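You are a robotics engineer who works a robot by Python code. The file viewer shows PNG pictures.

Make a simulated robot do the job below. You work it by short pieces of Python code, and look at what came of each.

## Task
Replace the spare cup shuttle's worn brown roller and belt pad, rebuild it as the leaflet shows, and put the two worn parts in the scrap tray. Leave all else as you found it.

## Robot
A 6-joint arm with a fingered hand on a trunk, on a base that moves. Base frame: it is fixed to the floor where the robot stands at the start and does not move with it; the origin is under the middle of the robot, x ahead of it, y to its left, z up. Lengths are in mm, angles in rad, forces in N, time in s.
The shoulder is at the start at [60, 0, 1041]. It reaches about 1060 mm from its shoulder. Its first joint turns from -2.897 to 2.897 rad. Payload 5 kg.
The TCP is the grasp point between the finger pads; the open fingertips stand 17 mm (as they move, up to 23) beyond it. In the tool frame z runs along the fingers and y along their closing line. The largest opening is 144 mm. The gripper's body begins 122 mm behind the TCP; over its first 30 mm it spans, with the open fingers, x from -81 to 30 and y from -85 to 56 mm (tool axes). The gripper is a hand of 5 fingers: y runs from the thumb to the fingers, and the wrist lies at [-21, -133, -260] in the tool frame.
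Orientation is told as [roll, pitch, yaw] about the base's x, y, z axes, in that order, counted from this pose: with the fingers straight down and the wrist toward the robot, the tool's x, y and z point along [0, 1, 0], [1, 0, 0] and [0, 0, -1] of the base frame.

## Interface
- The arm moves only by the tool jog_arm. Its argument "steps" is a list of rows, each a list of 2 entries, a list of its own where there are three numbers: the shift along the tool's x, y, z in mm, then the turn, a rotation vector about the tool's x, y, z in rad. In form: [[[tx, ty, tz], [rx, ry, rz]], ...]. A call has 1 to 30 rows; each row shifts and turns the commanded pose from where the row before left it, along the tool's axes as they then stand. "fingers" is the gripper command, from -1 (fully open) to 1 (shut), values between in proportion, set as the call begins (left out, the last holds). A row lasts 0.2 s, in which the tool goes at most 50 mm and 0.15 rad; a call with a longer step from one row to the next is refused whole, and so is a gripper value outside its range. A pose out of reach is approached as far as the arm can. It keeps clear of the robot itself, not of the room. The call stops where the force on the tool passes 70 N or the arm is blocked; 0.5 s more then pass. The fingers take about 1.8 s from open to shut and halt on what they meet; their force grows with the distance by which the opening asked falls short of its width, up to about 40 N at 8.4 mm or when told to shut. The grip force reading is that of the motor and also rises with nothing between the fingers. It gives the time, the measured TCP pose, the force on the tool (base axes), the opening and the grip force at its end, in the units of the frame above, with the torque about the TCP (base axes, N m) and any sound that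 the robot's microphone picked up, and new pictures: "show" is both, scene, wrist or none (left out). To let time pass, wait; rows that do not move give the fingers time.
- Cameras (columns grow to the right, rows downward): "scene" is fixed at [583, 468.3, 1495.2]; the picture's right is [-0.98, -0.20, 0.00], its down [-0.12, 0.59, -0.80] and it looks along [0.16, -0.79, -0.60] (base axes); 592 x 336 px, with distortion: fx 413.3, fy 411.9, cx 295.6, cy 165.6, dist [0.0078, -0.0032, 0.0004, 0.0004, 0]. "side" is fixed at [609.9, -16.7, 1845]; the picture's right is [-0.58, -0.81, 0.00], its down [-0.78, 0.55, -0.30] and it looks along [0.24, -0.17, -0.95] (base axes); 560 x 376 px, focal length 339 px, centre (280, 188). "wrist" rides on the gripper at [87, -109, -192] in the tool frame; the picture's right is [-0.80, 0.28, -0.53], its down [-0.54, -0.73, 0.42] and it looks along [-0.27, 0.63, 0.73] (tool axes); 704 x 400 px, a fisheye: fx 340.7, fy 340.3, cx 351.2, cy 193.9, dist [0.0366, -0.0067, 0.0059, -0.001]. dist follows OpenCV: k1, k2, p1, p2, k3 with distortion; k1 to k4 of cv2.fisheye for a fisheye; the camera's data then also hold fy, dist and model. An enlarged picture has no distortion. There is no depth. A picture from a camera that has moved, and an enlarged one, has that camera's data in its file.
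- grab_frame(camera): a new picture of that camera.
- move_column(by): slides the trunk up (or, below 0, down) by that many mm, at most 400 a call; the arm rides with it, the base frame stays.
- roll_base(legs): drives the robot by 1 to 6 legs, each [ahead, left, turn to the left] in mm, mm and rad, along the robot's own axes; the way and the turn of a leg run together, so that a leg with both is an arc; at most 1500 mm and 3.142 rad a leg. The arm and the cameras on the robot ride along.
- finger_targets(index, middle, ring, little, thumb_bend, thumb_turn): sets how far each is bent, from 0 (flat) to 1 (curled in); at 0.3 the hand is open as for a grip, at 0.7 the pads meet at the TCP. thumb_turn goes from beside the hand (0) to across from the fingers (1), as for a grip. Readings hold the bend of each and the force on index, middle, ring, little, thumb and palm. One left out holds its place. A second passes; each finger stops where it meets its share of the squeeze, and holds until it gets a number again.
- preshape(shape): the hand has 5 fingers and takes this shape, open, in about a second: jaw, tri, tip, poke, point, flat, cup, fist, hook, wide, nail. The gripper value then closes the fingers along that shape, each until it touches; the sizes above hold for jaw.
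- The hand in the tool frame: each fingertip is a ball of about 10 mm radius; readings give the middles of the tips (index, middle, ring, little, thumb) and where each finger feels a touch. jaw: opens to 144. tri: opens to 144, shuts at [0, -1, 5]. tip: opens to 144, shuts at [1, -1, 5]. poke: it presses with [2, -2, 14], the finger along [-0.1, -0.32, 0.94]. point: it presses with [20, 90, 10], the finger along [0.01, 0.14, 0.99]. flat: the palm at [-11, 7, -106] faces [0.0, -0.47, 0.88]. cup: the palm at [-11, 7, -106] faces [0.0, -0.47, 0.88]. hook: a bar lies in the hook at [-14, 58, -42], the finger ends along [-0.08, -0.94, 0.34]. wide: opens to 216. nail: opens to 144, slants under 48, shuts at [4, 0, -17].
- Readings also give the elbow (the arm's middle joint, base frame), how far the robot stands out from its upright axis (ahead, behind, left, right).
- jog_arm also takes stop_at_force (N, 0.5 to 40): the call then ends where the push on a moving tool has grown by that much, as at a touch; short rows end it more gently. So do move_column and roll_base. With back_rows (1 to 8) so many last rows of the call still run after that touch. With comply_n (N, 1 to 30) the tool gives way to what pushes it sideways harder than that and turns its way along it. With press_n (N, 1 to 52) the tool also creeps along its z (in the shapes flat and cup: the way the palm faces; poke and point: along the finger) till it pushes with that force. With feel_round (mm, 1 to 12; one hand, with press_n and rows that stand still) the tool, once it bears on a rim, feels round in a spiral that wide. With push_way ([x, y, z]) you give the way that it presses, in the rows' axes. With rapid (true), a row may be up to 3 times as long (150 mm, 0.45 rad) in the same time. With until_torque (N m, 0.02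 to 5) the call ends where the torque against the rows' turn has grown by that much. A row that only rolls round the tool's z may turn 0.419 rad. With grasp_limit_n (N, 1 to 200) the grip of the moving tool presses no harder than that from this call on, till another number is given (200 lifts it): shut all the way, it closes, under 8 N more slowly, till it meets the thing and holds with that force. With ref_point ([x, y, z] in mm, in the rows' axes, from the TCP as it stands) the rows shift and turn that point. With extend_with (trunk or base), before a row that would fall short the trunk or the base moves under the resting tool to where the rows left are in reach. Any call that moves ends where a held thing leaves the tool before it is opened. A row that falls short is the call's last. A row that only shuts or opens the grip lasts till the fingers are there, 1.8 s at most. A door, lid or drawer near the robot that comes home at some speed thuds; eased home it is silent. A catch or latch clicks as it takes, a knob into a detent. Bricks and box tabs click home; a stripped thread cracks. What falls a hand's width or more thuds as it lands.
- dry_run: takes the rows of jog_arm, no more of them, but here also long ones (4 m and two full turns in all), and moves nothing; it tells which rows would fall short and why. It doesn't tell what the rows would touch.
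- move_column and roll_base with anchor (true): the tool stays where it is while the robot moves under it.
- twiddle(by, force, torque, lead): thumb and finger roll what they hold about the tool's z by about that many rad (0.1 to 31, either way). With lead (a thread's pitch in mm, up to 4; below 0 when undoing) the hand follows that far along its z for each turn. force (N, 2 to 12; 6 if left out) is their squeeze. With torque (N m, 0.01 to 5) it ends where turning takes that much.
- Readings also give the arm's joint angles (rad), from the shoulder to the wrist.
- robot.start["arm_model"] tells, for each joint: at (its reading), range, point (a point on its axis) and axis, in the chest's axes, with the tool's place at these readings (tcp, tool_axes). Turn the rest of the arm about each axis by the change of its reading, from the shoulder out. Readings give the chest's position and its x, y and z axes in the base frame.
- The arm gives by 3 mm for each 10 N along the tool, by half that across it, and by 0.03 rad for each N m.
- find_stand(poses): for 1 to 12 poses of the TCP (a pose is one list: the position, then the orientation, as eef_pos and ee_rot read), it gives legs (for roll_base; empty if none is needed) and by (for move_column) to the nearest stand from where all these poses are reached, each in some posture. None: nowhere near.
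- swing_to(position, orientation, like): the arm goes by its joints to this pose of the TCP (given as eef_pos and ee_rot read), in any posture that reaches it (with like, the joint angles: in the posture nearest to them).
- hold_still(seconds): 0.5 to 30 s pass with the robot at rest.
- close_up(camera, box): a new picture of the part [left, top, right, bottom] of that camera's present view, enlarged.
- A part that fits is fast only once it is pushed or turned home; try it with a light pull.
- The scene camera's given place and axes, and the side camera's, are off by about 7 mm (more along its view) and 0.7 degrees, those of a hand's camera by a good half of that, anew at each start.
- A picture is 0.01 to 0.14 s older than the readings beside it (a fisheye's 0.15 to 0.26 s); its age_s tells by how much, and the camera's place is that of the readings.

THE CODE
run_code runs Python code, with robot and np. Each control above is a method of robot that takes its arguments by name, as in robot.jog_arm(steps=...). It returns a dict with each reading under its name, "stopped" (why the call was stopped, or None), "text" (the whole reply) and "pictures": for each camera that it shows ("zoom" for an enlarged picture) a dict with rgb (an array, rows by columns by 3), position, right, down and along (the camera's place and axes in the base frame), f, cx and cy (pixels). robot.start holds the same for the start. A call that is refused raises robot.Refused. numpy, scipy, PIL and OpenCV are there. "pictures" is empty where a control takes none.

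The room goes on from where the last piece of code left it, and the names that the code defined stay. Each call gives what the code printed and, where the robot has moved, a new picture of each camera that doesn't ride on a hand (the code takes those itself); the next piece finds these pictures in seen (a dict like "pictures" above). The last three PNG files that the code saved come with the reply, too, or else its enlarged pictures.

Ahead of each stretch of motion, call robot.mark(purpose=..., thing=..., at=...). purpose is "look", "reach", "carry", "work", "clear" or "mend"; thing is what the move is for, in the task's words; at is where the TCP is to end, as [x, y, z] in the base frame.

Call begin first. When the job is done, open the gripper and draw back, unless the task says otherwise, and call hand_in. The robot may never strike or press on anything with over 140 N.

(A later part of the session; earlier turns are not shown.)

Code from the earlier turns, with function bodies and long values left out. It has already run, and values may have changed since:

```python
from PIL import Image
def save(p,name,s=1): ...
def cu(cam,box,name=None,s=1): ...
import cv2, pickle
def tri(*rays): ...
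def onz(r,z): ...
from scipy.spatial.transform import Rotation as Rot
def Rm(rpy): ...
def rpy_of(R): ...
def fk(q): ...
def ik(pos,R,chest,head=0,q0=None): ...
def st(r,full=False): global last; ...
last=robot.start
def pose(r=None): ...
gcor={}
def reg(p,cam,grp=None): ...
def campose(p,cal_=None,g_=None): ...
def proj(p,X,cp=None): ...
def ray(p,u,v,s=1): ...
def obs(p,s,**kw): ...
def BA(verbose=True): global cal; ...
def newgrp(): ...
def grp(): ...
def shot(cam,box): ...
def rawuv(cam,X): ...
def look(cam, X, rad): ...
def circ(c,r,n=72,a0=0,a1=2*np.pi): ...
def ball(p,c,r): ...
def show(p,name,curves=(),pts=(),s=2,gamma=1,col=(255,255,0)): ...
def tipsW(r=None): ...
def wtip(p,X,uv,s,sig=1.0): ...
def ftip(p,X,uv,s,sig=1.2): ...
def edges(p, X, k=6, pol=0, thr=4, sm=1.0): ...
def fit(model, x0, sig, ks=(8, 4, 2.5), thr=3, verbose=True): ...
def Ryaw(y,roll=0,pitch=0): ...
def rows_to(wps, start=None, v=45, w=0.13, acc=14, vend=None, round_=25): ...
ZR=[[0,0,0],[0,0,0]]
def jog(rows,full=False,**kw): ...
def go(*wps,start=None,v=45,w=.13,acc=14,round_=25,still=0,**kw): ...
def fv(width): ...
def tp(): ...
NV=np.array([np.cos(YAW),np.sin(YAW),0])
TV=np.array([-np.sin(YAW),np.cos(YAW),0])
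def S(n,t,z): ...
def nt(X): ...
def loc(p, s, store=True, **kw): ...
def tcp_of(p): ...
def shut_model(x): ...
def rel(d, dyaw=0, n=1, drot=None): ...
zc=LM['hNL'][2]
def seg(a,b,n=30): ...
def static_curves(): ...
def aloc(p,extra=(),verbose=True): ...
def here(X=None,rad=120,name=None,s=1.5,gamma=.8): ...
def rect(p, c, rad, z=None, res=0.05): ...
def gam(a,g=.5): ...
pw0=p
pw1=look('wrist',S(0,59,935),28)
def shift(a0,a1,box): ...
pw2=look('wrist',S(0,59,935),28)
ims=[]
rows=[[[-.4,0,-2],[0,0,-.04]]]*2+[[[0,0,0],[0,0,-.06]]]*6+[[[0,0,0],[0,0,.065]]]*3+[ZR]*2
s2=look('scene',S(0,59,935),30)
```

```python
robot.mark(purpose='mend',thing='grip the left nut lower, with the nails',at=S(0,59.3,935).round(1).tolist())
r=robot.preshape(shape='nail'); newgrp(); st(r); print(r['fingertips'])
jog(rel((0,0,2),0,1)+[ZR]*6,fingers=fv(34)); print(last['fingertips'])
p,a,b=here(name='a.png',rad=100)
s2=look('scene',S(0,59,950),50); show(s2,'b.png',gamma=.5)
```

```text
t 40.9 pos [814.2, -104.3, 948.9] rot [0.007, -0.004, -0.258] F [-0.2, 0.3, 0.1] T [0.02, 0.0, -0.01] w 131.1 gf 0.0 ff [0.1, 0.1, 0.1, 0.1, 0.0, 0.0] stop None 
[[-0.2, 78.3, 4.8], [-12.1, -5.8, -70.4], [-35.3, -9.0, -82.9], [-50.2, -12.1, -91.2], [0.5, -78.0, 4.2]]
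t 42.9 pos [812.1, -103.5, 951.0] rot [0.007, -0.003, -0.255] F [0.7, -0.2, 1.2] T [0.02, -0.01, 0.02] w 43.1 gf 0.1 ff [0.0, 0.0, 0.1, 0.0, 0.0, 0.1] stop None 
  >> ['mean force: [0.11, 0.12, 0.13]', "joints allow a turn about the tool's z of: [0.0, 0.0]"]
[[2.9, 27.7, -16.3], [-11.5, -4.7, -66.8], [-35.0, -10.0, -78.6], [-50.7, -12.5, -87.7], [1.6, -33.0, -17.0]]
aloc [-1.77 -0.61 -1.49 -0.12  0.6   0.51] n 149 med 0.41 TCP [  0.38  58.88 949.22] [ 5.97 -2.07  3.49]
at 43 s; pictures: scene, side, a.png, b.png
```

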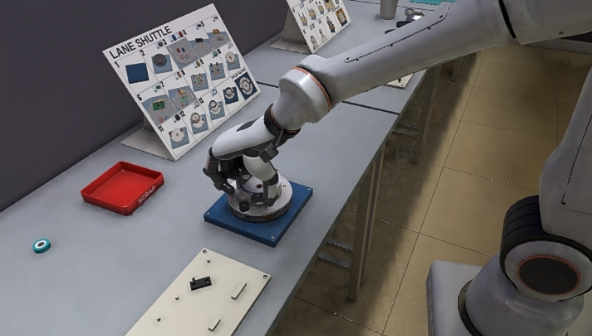

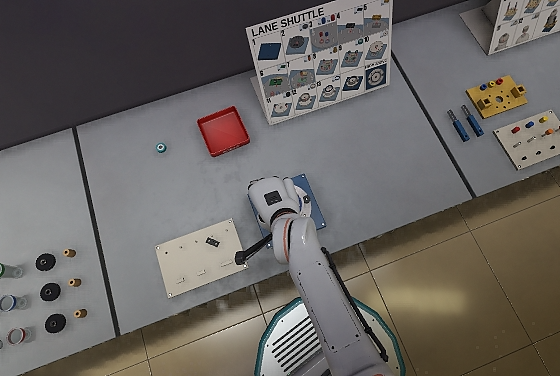

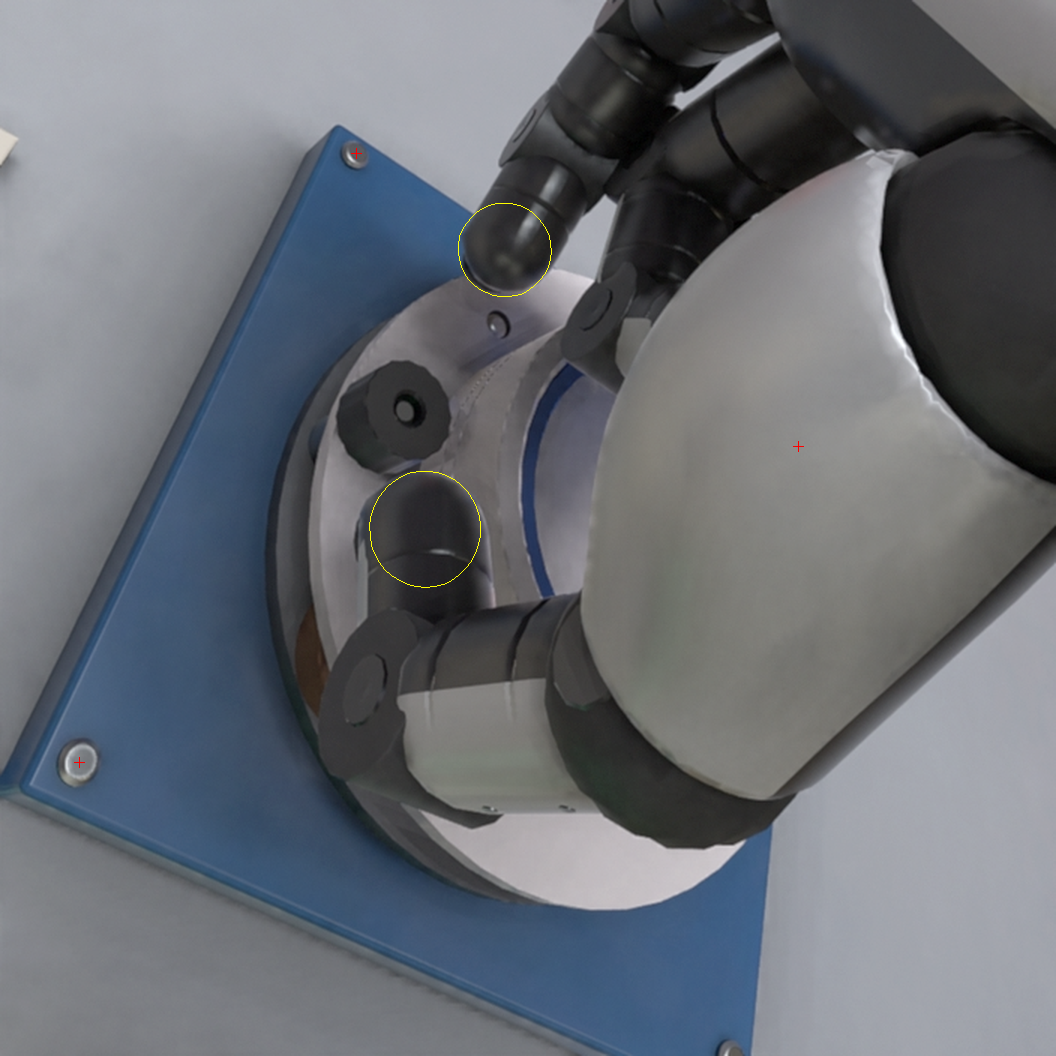

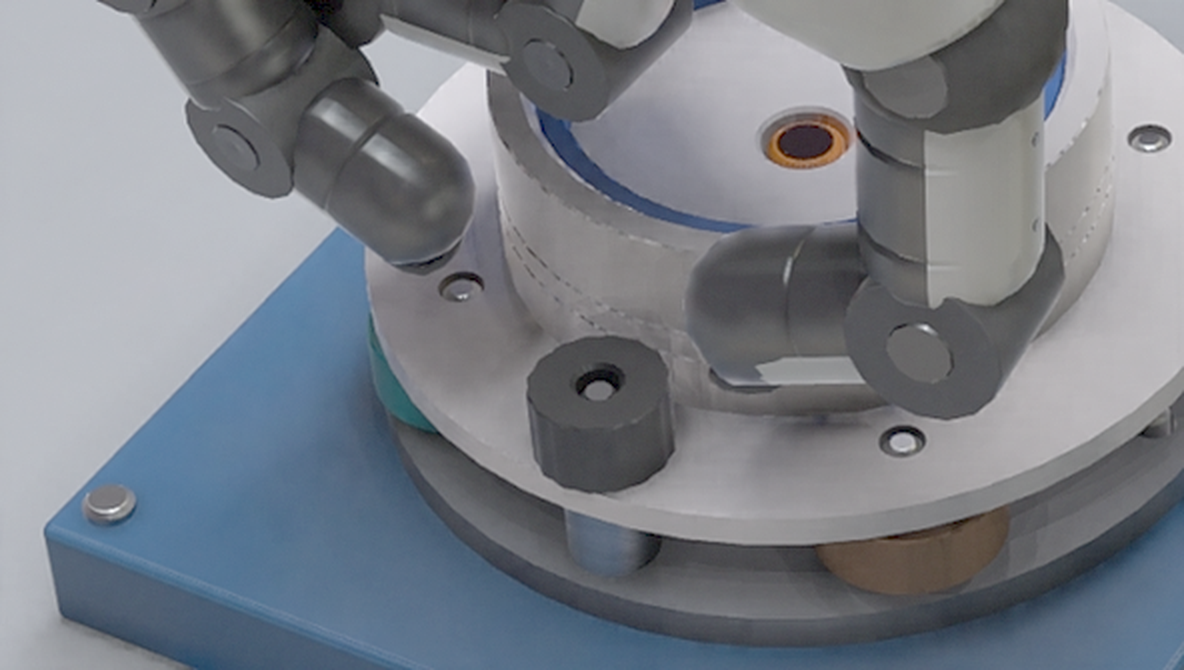

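```python
e=nt(a); print(e)
jog(rel((1.5-e[0],56.8-e[1],-20),0,3,drot=[-.003,0,0]),fingers=fv(27)); print(last['fingertips'])
jog(rel((0,0,-12),0,8),stop_at_force=3); print(last['fingertips'])
s2=look('scene',S(0,59,935),35); show(s2,'a.png',gamma=.5)
p=look('wrist',S(0,59,935),35); show(p,'b.png',s=1.2,gamma=.5)
```

```text
[  0.38  58.88 949.22]
t 44.1 pos [812.4, -106.3, 930.8] rot [-0.004, -0.004, -0.261] F [0.0, 0.1, -0.7] T [-0.01, -0.02, -0.01] w 27.3 gf 0.1 ff [0.0, 0.0, 0.0, 0.0, 0.1, 0.1] stop None 
  >> ["joints allow a turn about the tool's z of: [0.0, 0.0]"]
[[4.1, 22.3, -16.3], [-12.1, -6.4, -67.3], [-34.6, -9.9, -79.0], [-50.7, -12.5, -87.7], [3.3, -25.8, -17.8]]
t 45.9 pos [813.1, -104.7, 925.5] rot [-0.005, -0.004, -0.261] F [0.8, -0.2, 0.2] T [0.0, 0.0, -0.03] w 27.4 gf 0.1 ff [0.0, 1.0, 0.1, 0.0, 0.0, 0.1] stop stopped in row 7: the force on the tool changed by as much as was asked; the commanded pose now lies on the row's line, as far along as the tool got 
  >> ['touch: [-, [-14.7, 19.3, -33.1], -, -, -]', "joints allow a turn about the tool's z of: [0.0, 0.0]"]
[[3.7, 23.8, -15.4], [-12.6, -5.4, -67.3], [-34.3, -10.1, -78.1], [-51.7, -12.2, -87.2], [3.3, -25.8, -17.8]]
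at 46 s; pictures: scene, side, a.png, b.png
```

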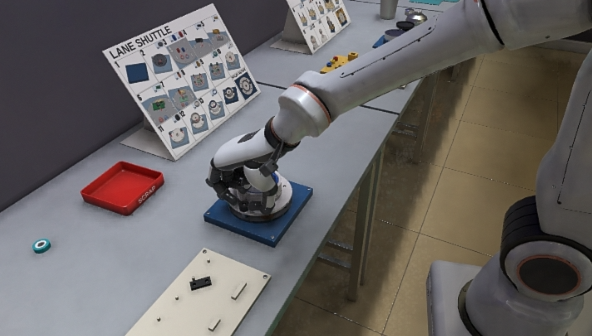

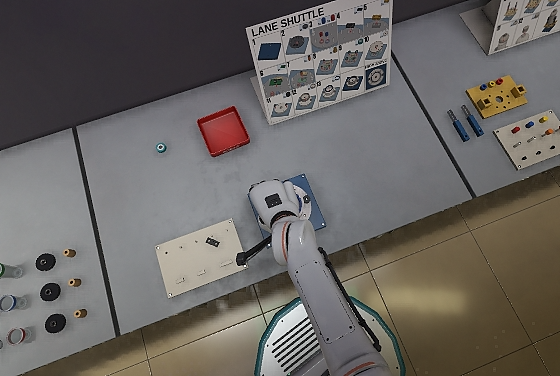

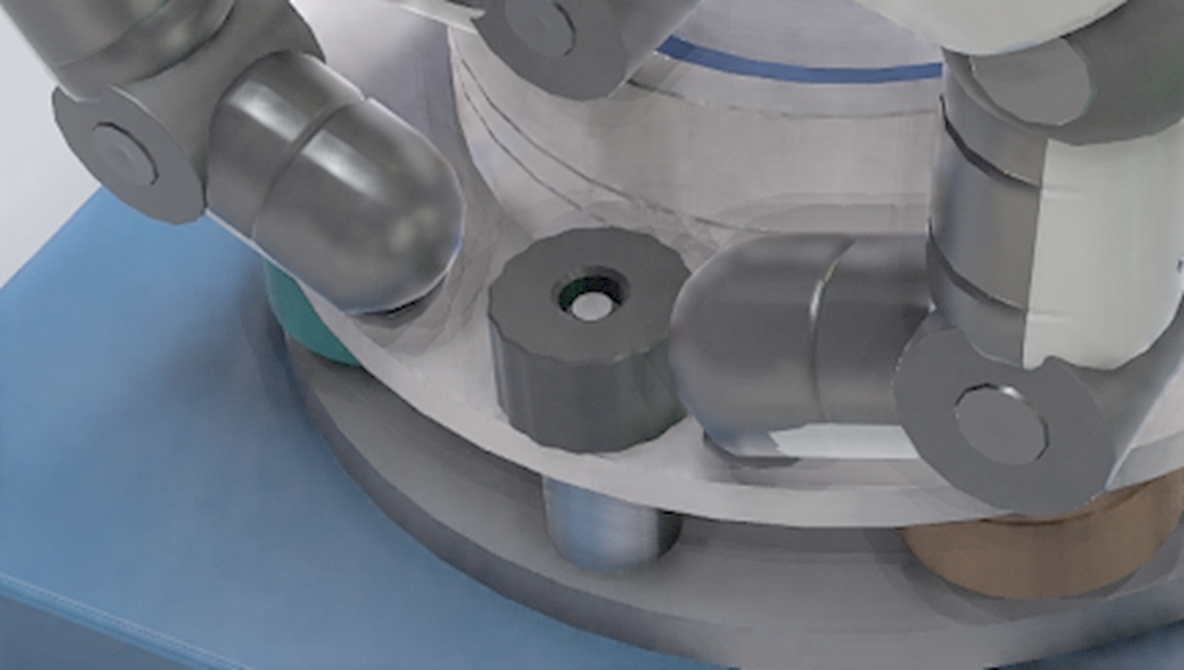

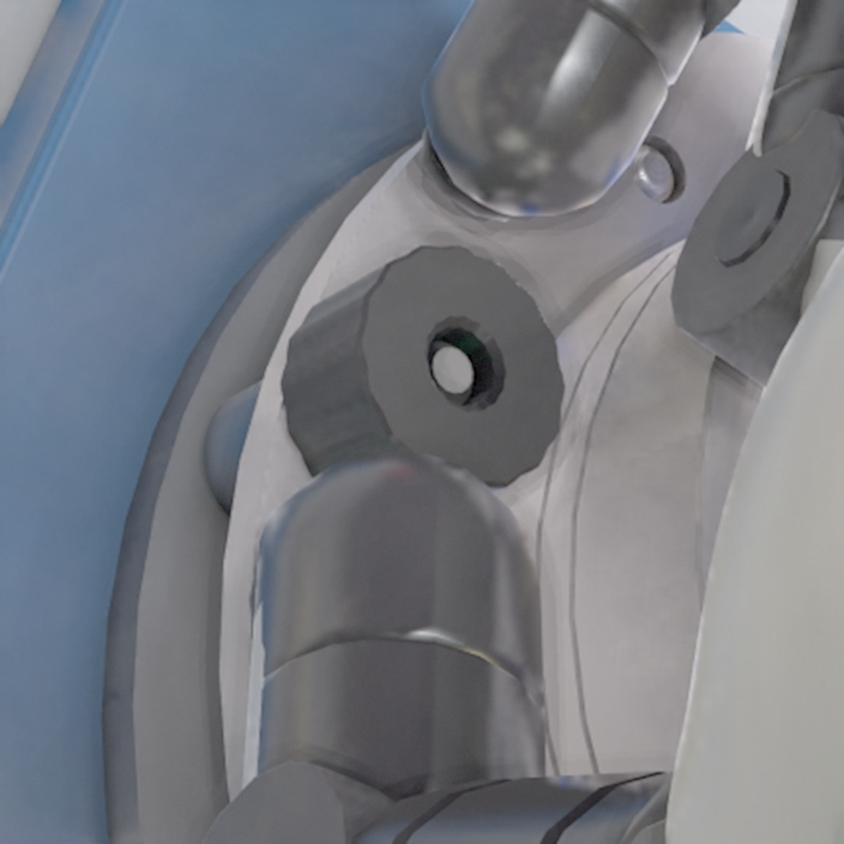

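```python
r=robot.finger_targets(middle=1.0); newgrp(); st(r); print(r['fingertips'],r['bend'],r.get('touch'))
jog(rel((0,0,-8),0,8),stop_at_force=3); print(last['fingertips'])
s2=look('scene',S(0,59,935),35); show(s2,'a.png',gamma=.5)
```

```text
t 46.8 pos [813.2, -104.6, 925.2] rot [-0.004, -0.004, -0.261] F [0.3, -0.6, -0.2] T [0.03, 0.01, 0.01] w 34.2 gf 0.1 ff [0.1, 0.0, 0.0, 0.1, 0.1, 0.0] stop None 
[[3.7, 23.8, -15.4], [-13.8, -6.0, -72.6], [-34.3, -10.1, -78.1], [-51.7, -12.2, -87.2], [3.3, -25.8, -17.8]] [0.71, 0.96, 0.95, 0.96, 0.48, 1.0] None
t 48.4 pos [813.7, -106.2, 921.5] rot [-0.005, -0.004, -0.261] F [0.2, -0.1, 0.6] T [-0.05, -0.02, -0.02] w 34.2 gf 0.3 ff [0.1, 0.8, 0.1, 0.0, 0.1, 0.1] stop stopped in row 6: the force on the tool changed by as much as was asked; the commanded pose now lies on the row's line, as far along as the tool got 
  >> ['touch: [-, [-16.6, 20.8, -34.8], -, -, -]', "joints allow a turn about the tool's z of: [0.0, 0.0]"]
[[3.7, 23.8, -15.4], [-13.8, -6.0, -72.6], [-34.3, -10.1, -78.1], [-51.7, -12.2, -87.2], [3.3, -25.8, -17.8]]
at 48 s; pictures: scene, side, a.png
```

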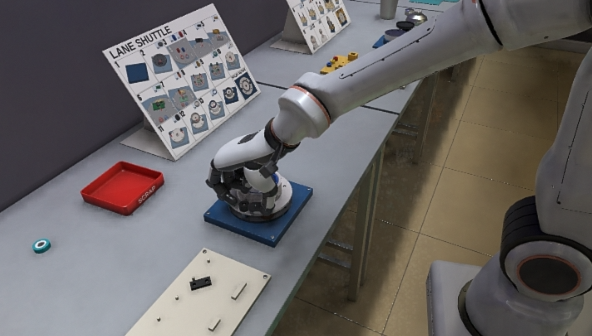

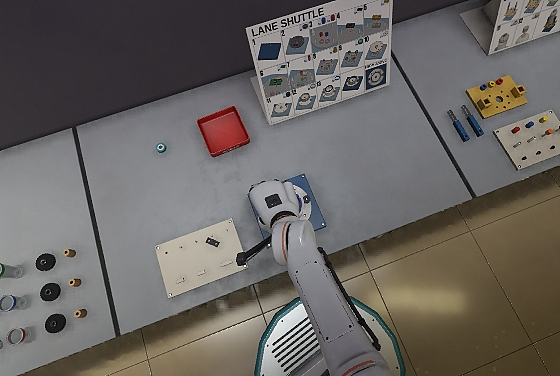

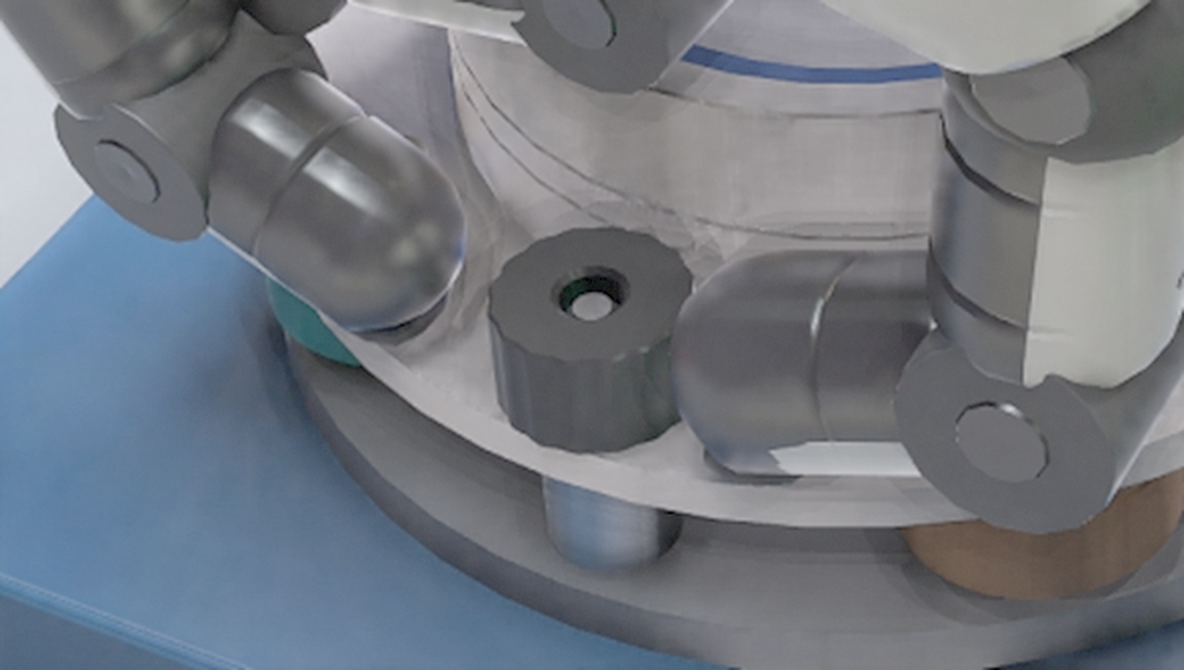

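```python
def relp(d,rv=(0,0,0),n=1):
    # rows for a shift d (n,t,z) with a turn rv (about n,t,z), right for a turning tool
    _,R=pose(); D=(d[0]*NV+d[1]*TV+np.array([0,0,d[2]]))/n; w=(rv[0]*NV+rv[1]*TV+np.array([0,0,rv[2]]))/n; rows=[]
    for i in range(n):
        rows.append([(R.T@D).round(3).tolist(),(R.T@w).round(5).tolist()]); R=Rot.from_rotvec(w).as_matrix()@R
    return rows
# lean the top of the hand toward +t: a turn about n by a negative angle; level the two tips by a small turn about t
jog(relp((0,0,0.5),(-.17,-.03,0),3),ref_point=[3.5,-1,-16.5]); print(last['fingertips'])
jog(relp((0,0,-6),n=6),stop_at_force=3); print(last['fingertips'])
print([nt(x) for x in tipsW()])
s2=look('scene',S(0,59,935),35); show(s2,'a.png',gamma=.5)
p=look('wrist',S(0,59,935),35); show(p,'b.png',s=1.2,gamma=.5)
```

```text
t 49.5 pos [813.7, -108.2, 924.4] rot [-0.175, -0.034, -0.264] F [-0.6, -0.3, 1.0] T [0.0, -0.02, 0.0] w 34.2 gf 0.0 ff [0.1, 0.0, 0.0, 0.0, 0.1, 0.0] stop None 
  >> ["joints allow a turn about the tool's z of: [3.665, 0.0]"]
[[3.7, 23.8, -15.4], [-14.9, -5.5, -76.6], [-34.3, -10.1, -78.1], [-51.7, -12.2, -87.2], [3.3, -25.8, -17.8]]
t 51.1 pos [812.2, -108.3, 922.0] rot [-0.175, -0.034, -0.263] F [0.1, 0.5, 1.0] T [0.0, 0.0, 0.02] w 33.8 gf 0.5 ff [0.5, 0.0, 0.1, 0.0, 0.0, 0.0] stop stopped in row 5: the force on the tool changed by as much as was asked; the commanded pose now lies on the row's line, as far along as the tool got 
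  >> ['touch: [[9.5, 17.7, -5.4], -, -, -, -]', "joints allow a turn about the tool's z of: [3.665, 0.0]"]
[[3.7, 23.8, -15.4], [-14.9, -5.5, -76.6], [-34.3, -10.1, -78.1], [-51.7, -12.2, -87.2], [3.3, -25.8, -17.8]]
[array([ 25.25,  61.79, 937.32]), array([ -6.21,  54.21, 999.79]), array([ -11.02,   35.38, 1004.49]), array([ -13.56,   19.83, 1016.4 ]), array([-24.41,  61.93, 938.07])]
at 51 s; pictures: scene, side, a.png, b.png
```

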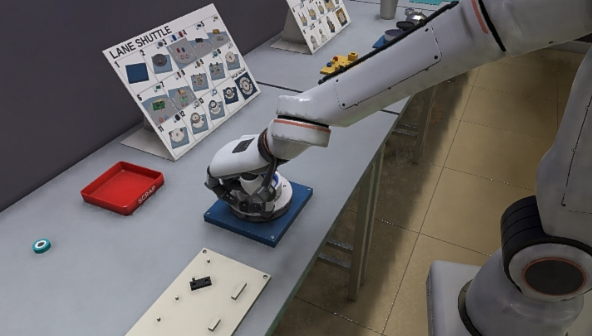

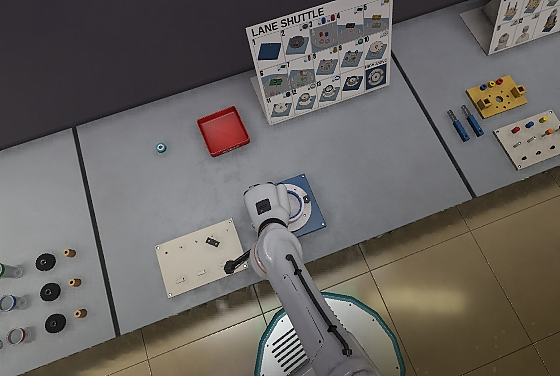

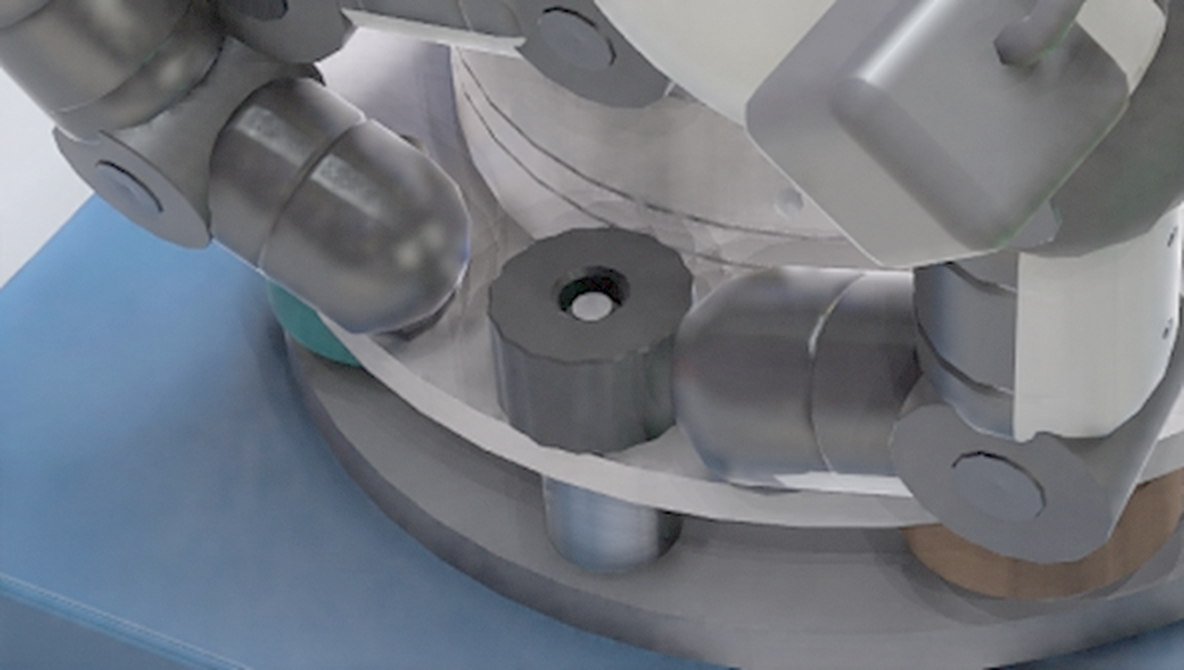

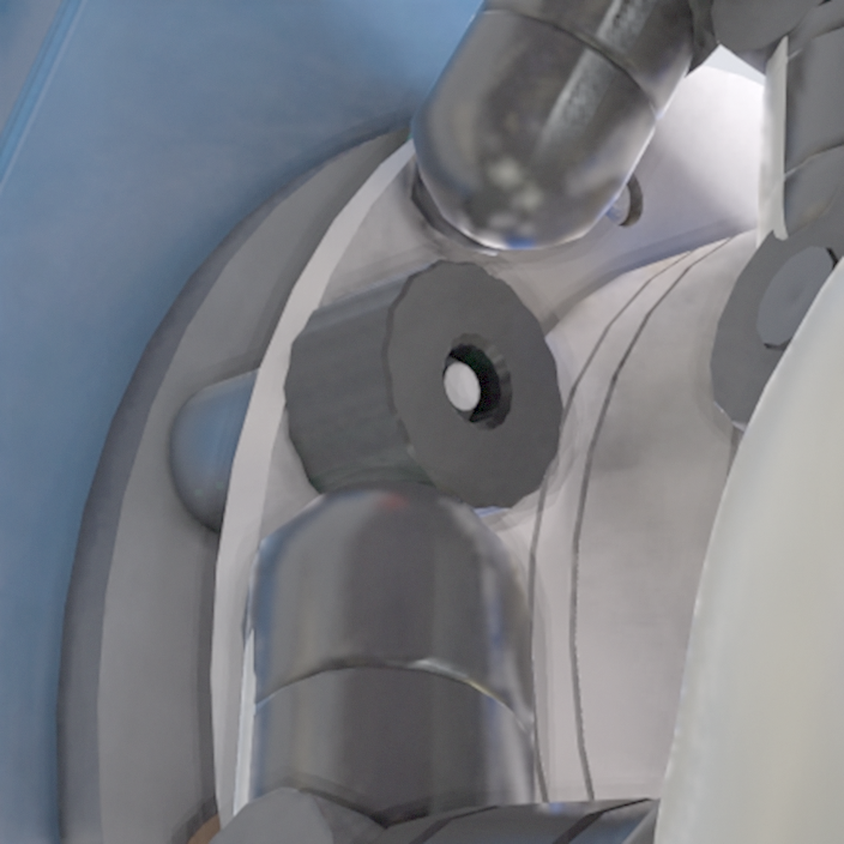

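```python
jog(relp((0,-1.5,0))+[ZR]*4,fingers=1,grasp_limit_n=30); print(last['fingertips'],last['bend'])
print([nt(x) for x in tipsW()])
s2=look('scene',S(0,59,935),35); show(s2,'a.png',gamma=.5)
p=look('wrist',S(0,59,935),35); show(p,'b.png',s=1.2,gamma=.5)
```

```text
t 52.6 pos [812.1, -110.6, 921.5] rot [-0.177, -0.035, -0.26] F [0.0, 0.7, 0.0] T [-0.02, -0.07, 0.01] w 14.8 gf 25.5 ff [21.6, 0.0, 0.0, 0.1, 21.5, 0.1] stop None 
  >> ['mean force: [0.45, 0.49, 1.12]', 'touch: [[3.2, 8.9, -14.6], -, -, -, [2.9, -11.7, -17.9]]', "joints allow a turn about the tool's z of: [3.665, 0.0]"]
[[3.9, 16.0, -15.7], [-12.0, -5.1, -76.1], [-34.7, -10.2, -86.4], [-50.9, -10.3, -94.9], [3.1, -19.8, -18.4]] [0.74, 0.97, 0.99, 1.0, 0.5, 1.0]
[array([ 17.9 ,  59.89, 936.82]), array([ -5.36,  54.86, 998.3 ]), array([ -10.94,   34.32, 1012.25]), array([ -11.42,   19.87, 1023.46]), array([-17.97,  59.55, 938.36])]
at 53 s; pictures: scene, side, a.png, b.png
```

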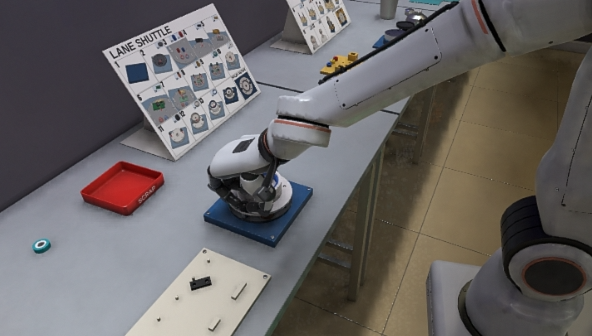

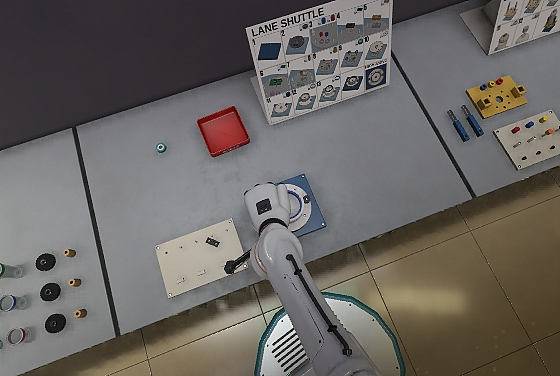

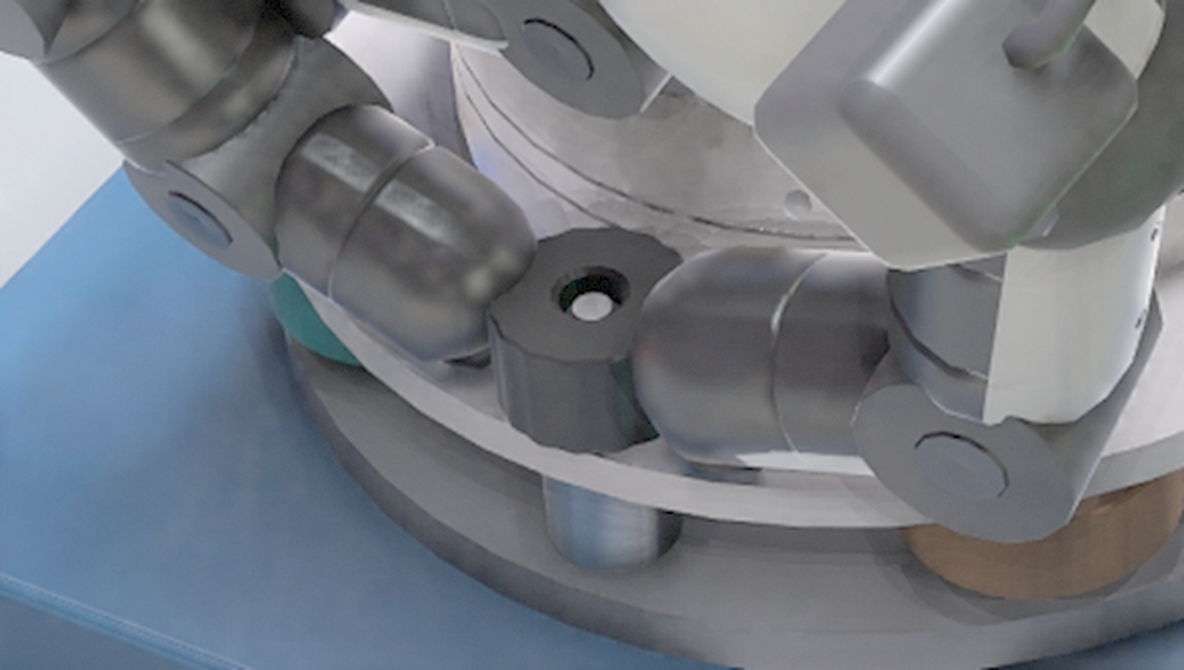

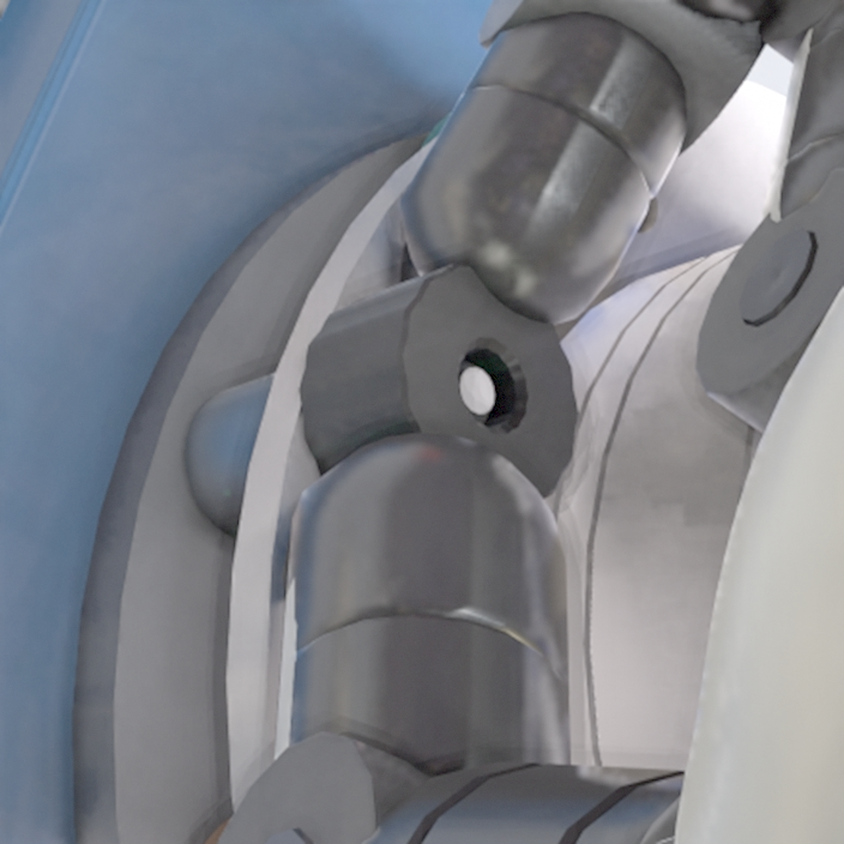

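```python
robot.mark(purpose='work',thing='pull the left nut off while the middle finger holds the shuttle down',at=S(0,53,940).round(1).tolist())
def ft_(**kw):
    r=robot.finger_targets(**kw); newgrp(); st(r); print('  ',r['fingertips'],r['bend'],r.get('touch')); return r
ft_(middle=.85)
s2=look('scene',S(0,59,945),45); show(s2,'a.png',gamma=.5)
```

```text
t 53.9 pos [812.7, -109.8, 922.8] rot [-0.179, -0.035, -0.26] F [-0.1, 2.0, 3.5] T [-0.21, 0.0, -0.02] w 20.3 gf 24.1 ff [19.3, 11.2, 0.0, 0.0, 18.0, 0.0] stop None 
   [[3.9, 16.0, -15.7], [-13.1, -13.1, -65.5], [-35.5, -9.3, -89.8], [-51.0, -9.4, -97.2], [2.7, -20.1, -18.0]] [0.73, 0.93, 1.0, 1.0, 0.5, 1.0] [[3.1, 8.8, -14.6], [-13.1, 0.4, -33.5], None, None, [2.9, -12.1, -17.3]]
at 54 s; pictures: scene, side, a.png
```

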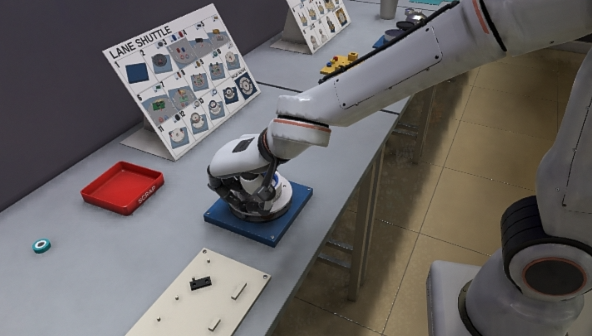

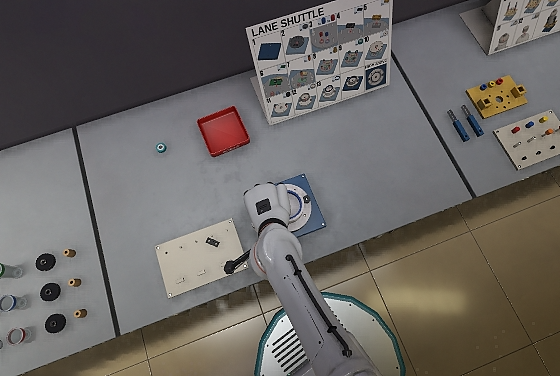

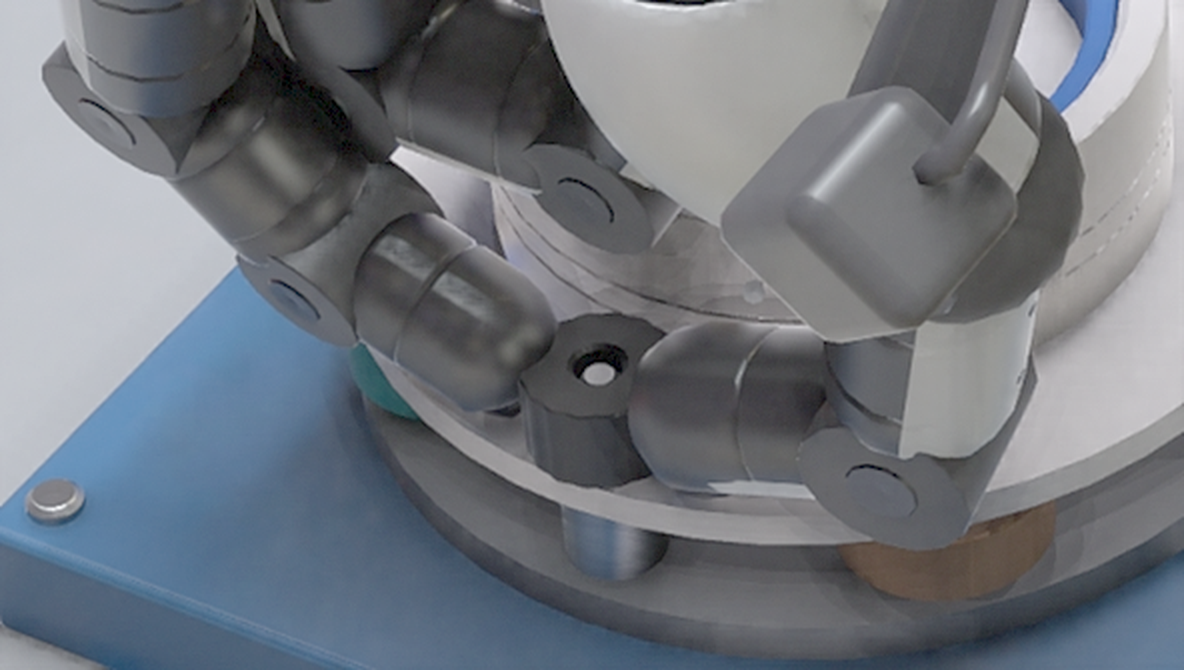

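```python
jog(relp((0,0,4),n=2)+[ZR]); print(last['fingertips'],last['bend'])
s2=look('scene',S(0,59,945),45); show(s2,'a.png',gamma=.5)
```

```text
t 55.0 pos [810.6, -109.9, 926.9] rot [-0.18, -0.036, -0.261] F [1.7, 3.6, 1.7] T [-0.2, 0.06, 0.01] w 19.7 gf 21.0 ff [16.9, 8.9, 0.1, 0.1, 16.9, 0.1] stop None 
  >> ['touch: [[2.9, 8.9, -9.4], [-13.6, 0.1, -28.6], -, -, [3.4, -11.9, -10.9]]', "joints allow a turn about the tool's z of: [3.665, 0.0]"]
[[4.3, 14.0, -14.4], [-12.4, -16.4, -58.6], [-35.5, -9.3, -89.8], [-51.0, -9.4, -97.2], [2.8, -18.4, -17.6]] [0.73, 0.91, 1.0, 1.0, 0.51, 1.0]
at 55 s; pictures: scene, side, a.png
```

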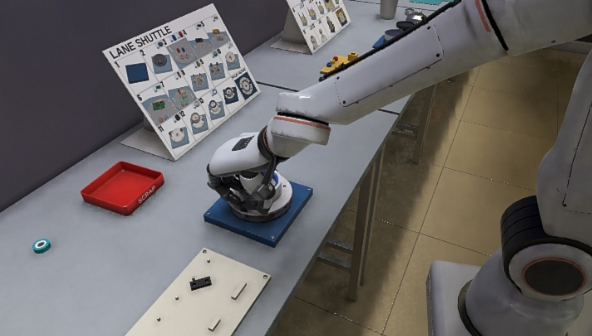

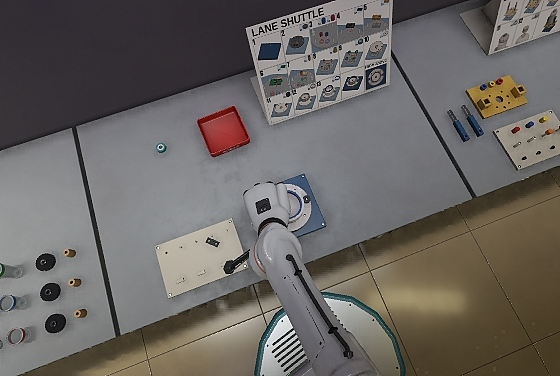

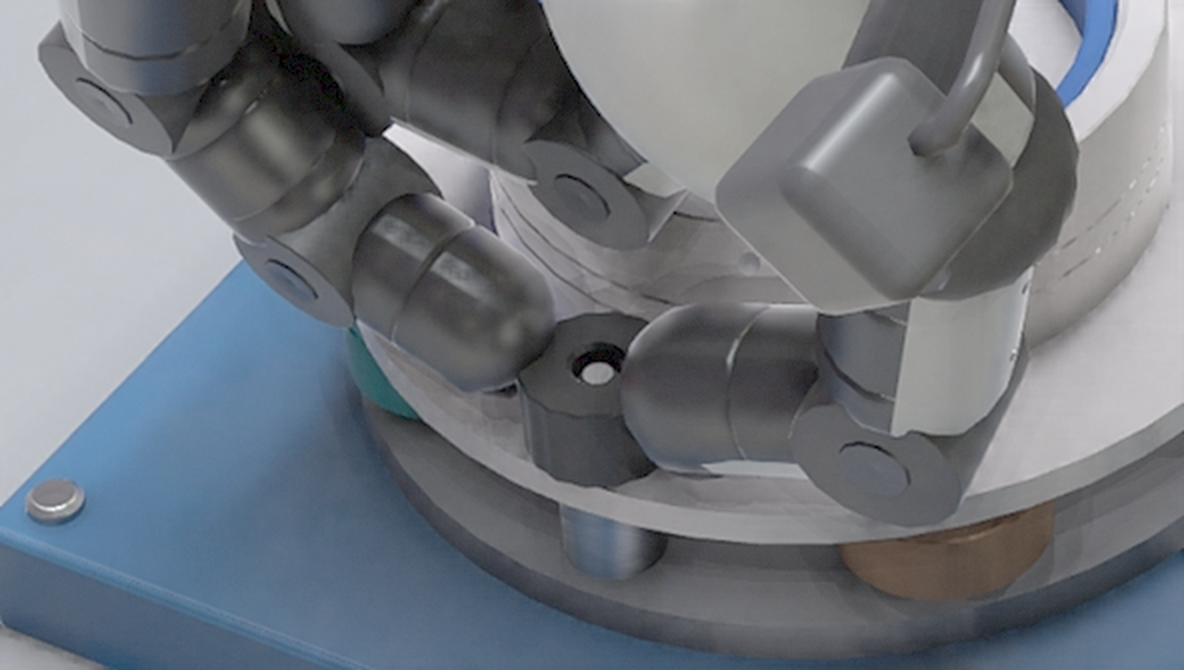

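```python
robot.mark(purpose='work',thing='turn the left nut anticlockwise',at=S(0,56.5,926).round(1).tolist())
jog(relp((0,0,0),(.17,.03,0),3)+[ZR]*1,fingers=fv(25),ref_point=[3.5,-1,-16.5]); print(last['fingertips'],last['bend'])
print([nt(x) for x in tipsW()])
sA=look('scene',S(0,59,935),30); wA=look('wrist',S(0,59,935),28); show(sA,'a.png',gamma=.5)
```

```text
t 56.3 pos [813.4, -107.8, 924.1] rot [0.002, 0.001, -0.264] F [0.0, -0.3, 0.2] T [0.02, 0.01, 0.03] w 25.2 gf 0.0 ff [0.0, 0.2, 0.0, 0.0, 0.1, 0.0] stop None 
  >> ["joints allow a turn about the tool's z of: [0.0, 0.0]"]
[[2.9, 22.9, -16.1], [-12.1, -3.8, -68.3], [-35.6, -12.1, -82.3], [-51.4, -11.2, -90.8], [2.3, -24.0, -18.0]] [0.72, 0.93, 0.97, 0.98, 0.48, 1.0]
[array([ 25.89,  59.11, 940.18]), array([ -0.8 ,  44.09, 992.38]), array([  -9.17,   20.59, 1006.34]), array([  -8.31,    4.77, 1014.81]), array([-21.01,  58.66, 942.13])]
at 56 s; pictures: scene, side, a.png
```

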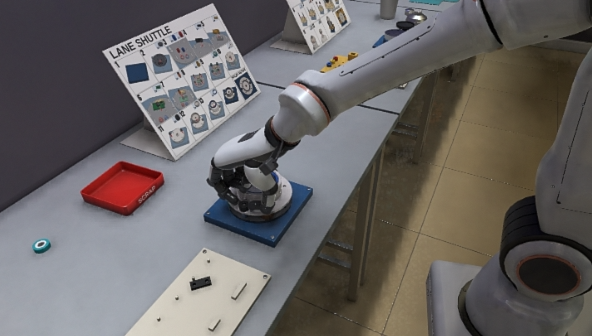

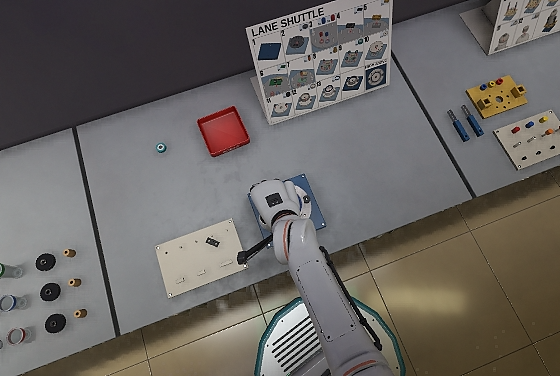

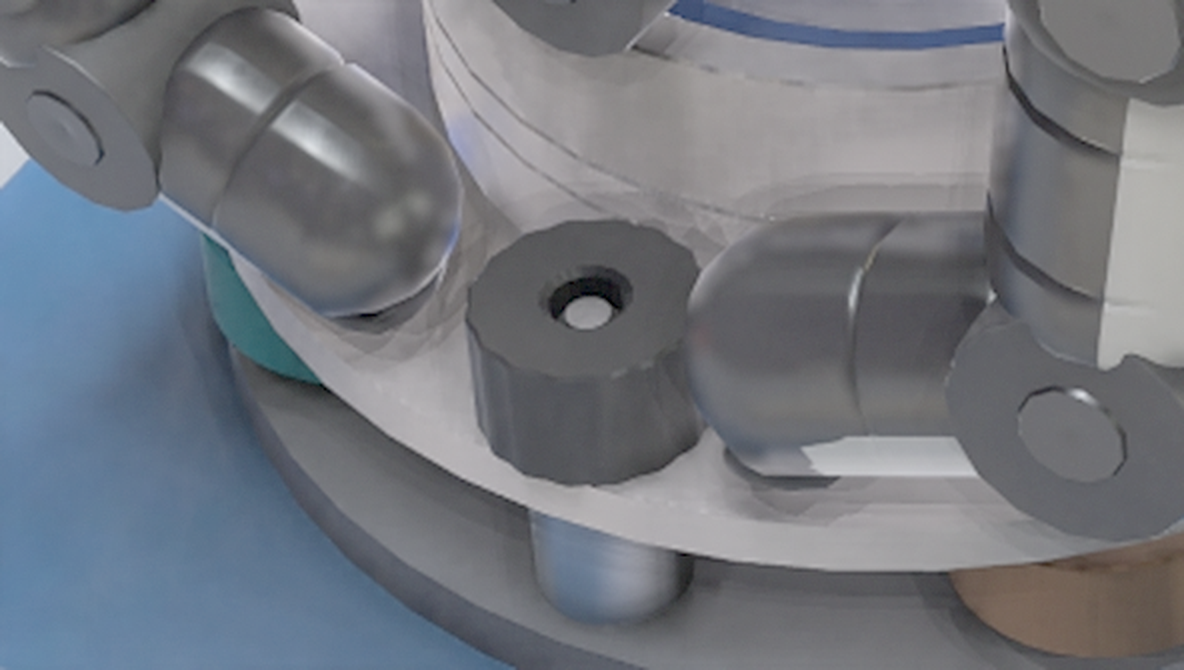

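```python
r=robot.twiddle(by=-3.0,force=6); newgrp(); st(r); print(r['text'][-300:]); print(r['fingertips'],r.get('touch'))
sB=look('scene',S(0,59,935),30); show(sB,'a.png',gamma=.5)
```

```text
t 73.2 pos [813.1, -107.8, 924.1] rot [0.002, 0.001, -0.264] F [0.2, -0.6, -0.7] T [-0.05, 0.01, -0.01] w 23.1 gf 0.1 ff [0.0, 0.0, 0.1, 0.0, 0.1, 0.0] stop None 
.5, -7.3, 1394.6]
trunk travel left (down, up): [-450.0, 140.0]
robot x, y, heading: [250.2, 0.9, 0.002]
stands out: [644.0, 319.0, 319.0, 319.0]
chest position: [251.8, 1.0, 1041.4]
chest axes: [[1.0, -0.0012, -0.0006], [0.0012, 1.0, -0.0002], [0.0006, 0.0002, 1.0]]
fingers rolled: -2.95
strokes: 7
[[4.0, 20.8, -16.2], [-12.1, -5.3, -72.1], [-34.9, -8.6, -82.9], [-51.7, -10.1, -92.2], [3.6, -25.3, -17.9]] None
at 73 s; pictures: scene, side, a.png
```

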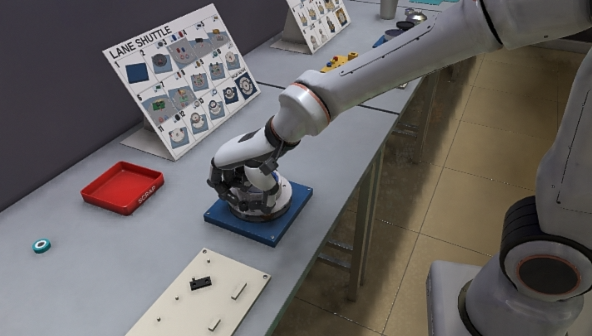

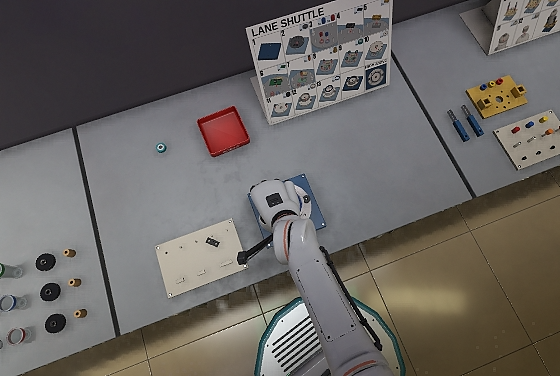

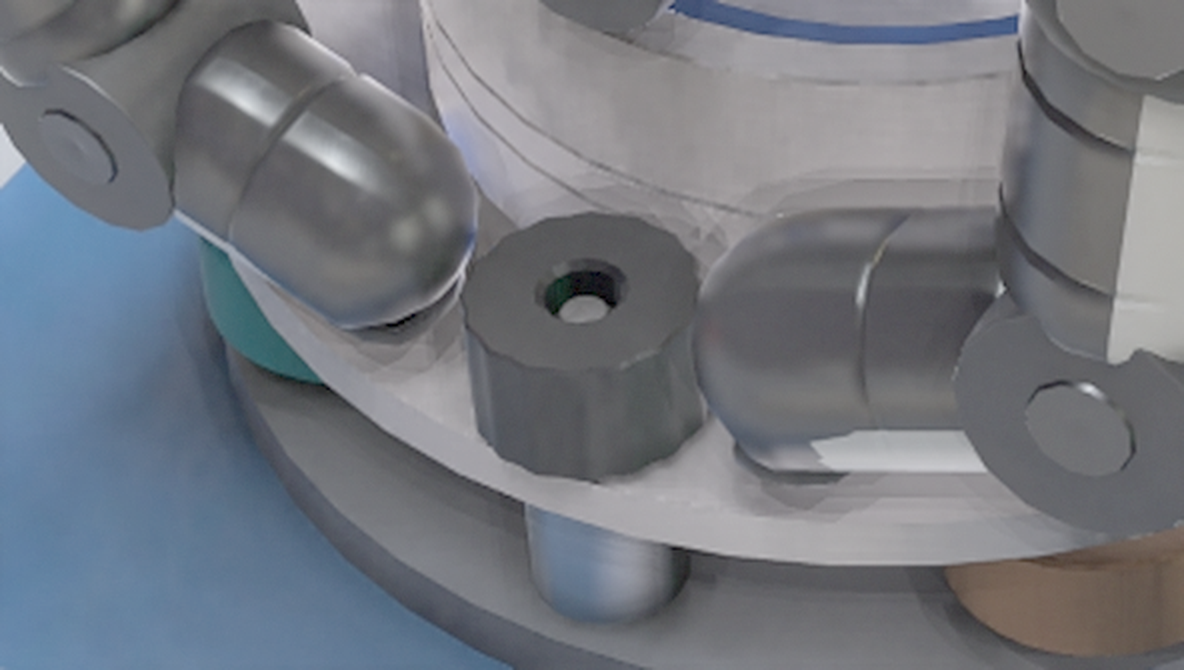

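```python
import time
def nut_h(p,ref):
    a0=np.asarray(ref['rgb']).astype(float).mean(2); a1=np.asarray(p['rgb']).astype(float).mean(2)
    return a0,a1
a0,a1=nut_h(sB,sA)
for n,bx in [('nut top',(270,100,325,120)),('hole top',(268,126,318,144)),('cover edge',(330,262,470,295)),('post',(260,260,350,316))]: print(n,shift(a0,a1,bx))
t0=time.time()
robot.mark(purpose='work',thing='unscrew the left nut',at=S(0,56.5,928).round(1).tolist())
r=robot.twiddle(by=-12.0,force=6,lead=-1.0); newgrp(); st(r); print(r['text'][-120:]); print(r['fingertips'],r.get('touch')); print(time.time()-t0)
sC_=look('scene',S(0,59,935),30); show(sC_,'a.png',gamma=.5)
```

```text
nut top [-3.39 -3.31]
hole top [-2.6  -3.09]
cover edge [-1.95 -2.61]
post [-2.04 -2.58]
t 76.3 pos [813.3, -107.7, 924.6] rot [0.002, 0.001, -0.262] F [-0.8, 1.1, 1.5] T [0.02, 0.0, -0.05] w 16.1 gf 6.3 ff [4.6, 0.1, 0.0, 0.0, 4.5, 0.0] stop the wrist has no room to roll 
6], [0.0011, 1.0, -0.0002], [0.0006, 0.0002, 1.0]]
fingers rolled: 0.0
strokes: 0
stopped: the wrist has no room to roll
[[4.0, 16.7, -16.3], [-12.7, -3.2, -82.9], [-34.7, -6.7, -93.2], [-52.1, -7.3, -100.1], [3.3, -19.7, -18.6]] [[3.8, 9.8, -14.0], None, None, None, [4.7, -10.8, -13.7]]
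19.538004875183105
at 76 s; pictures: scene, side, a.png
```

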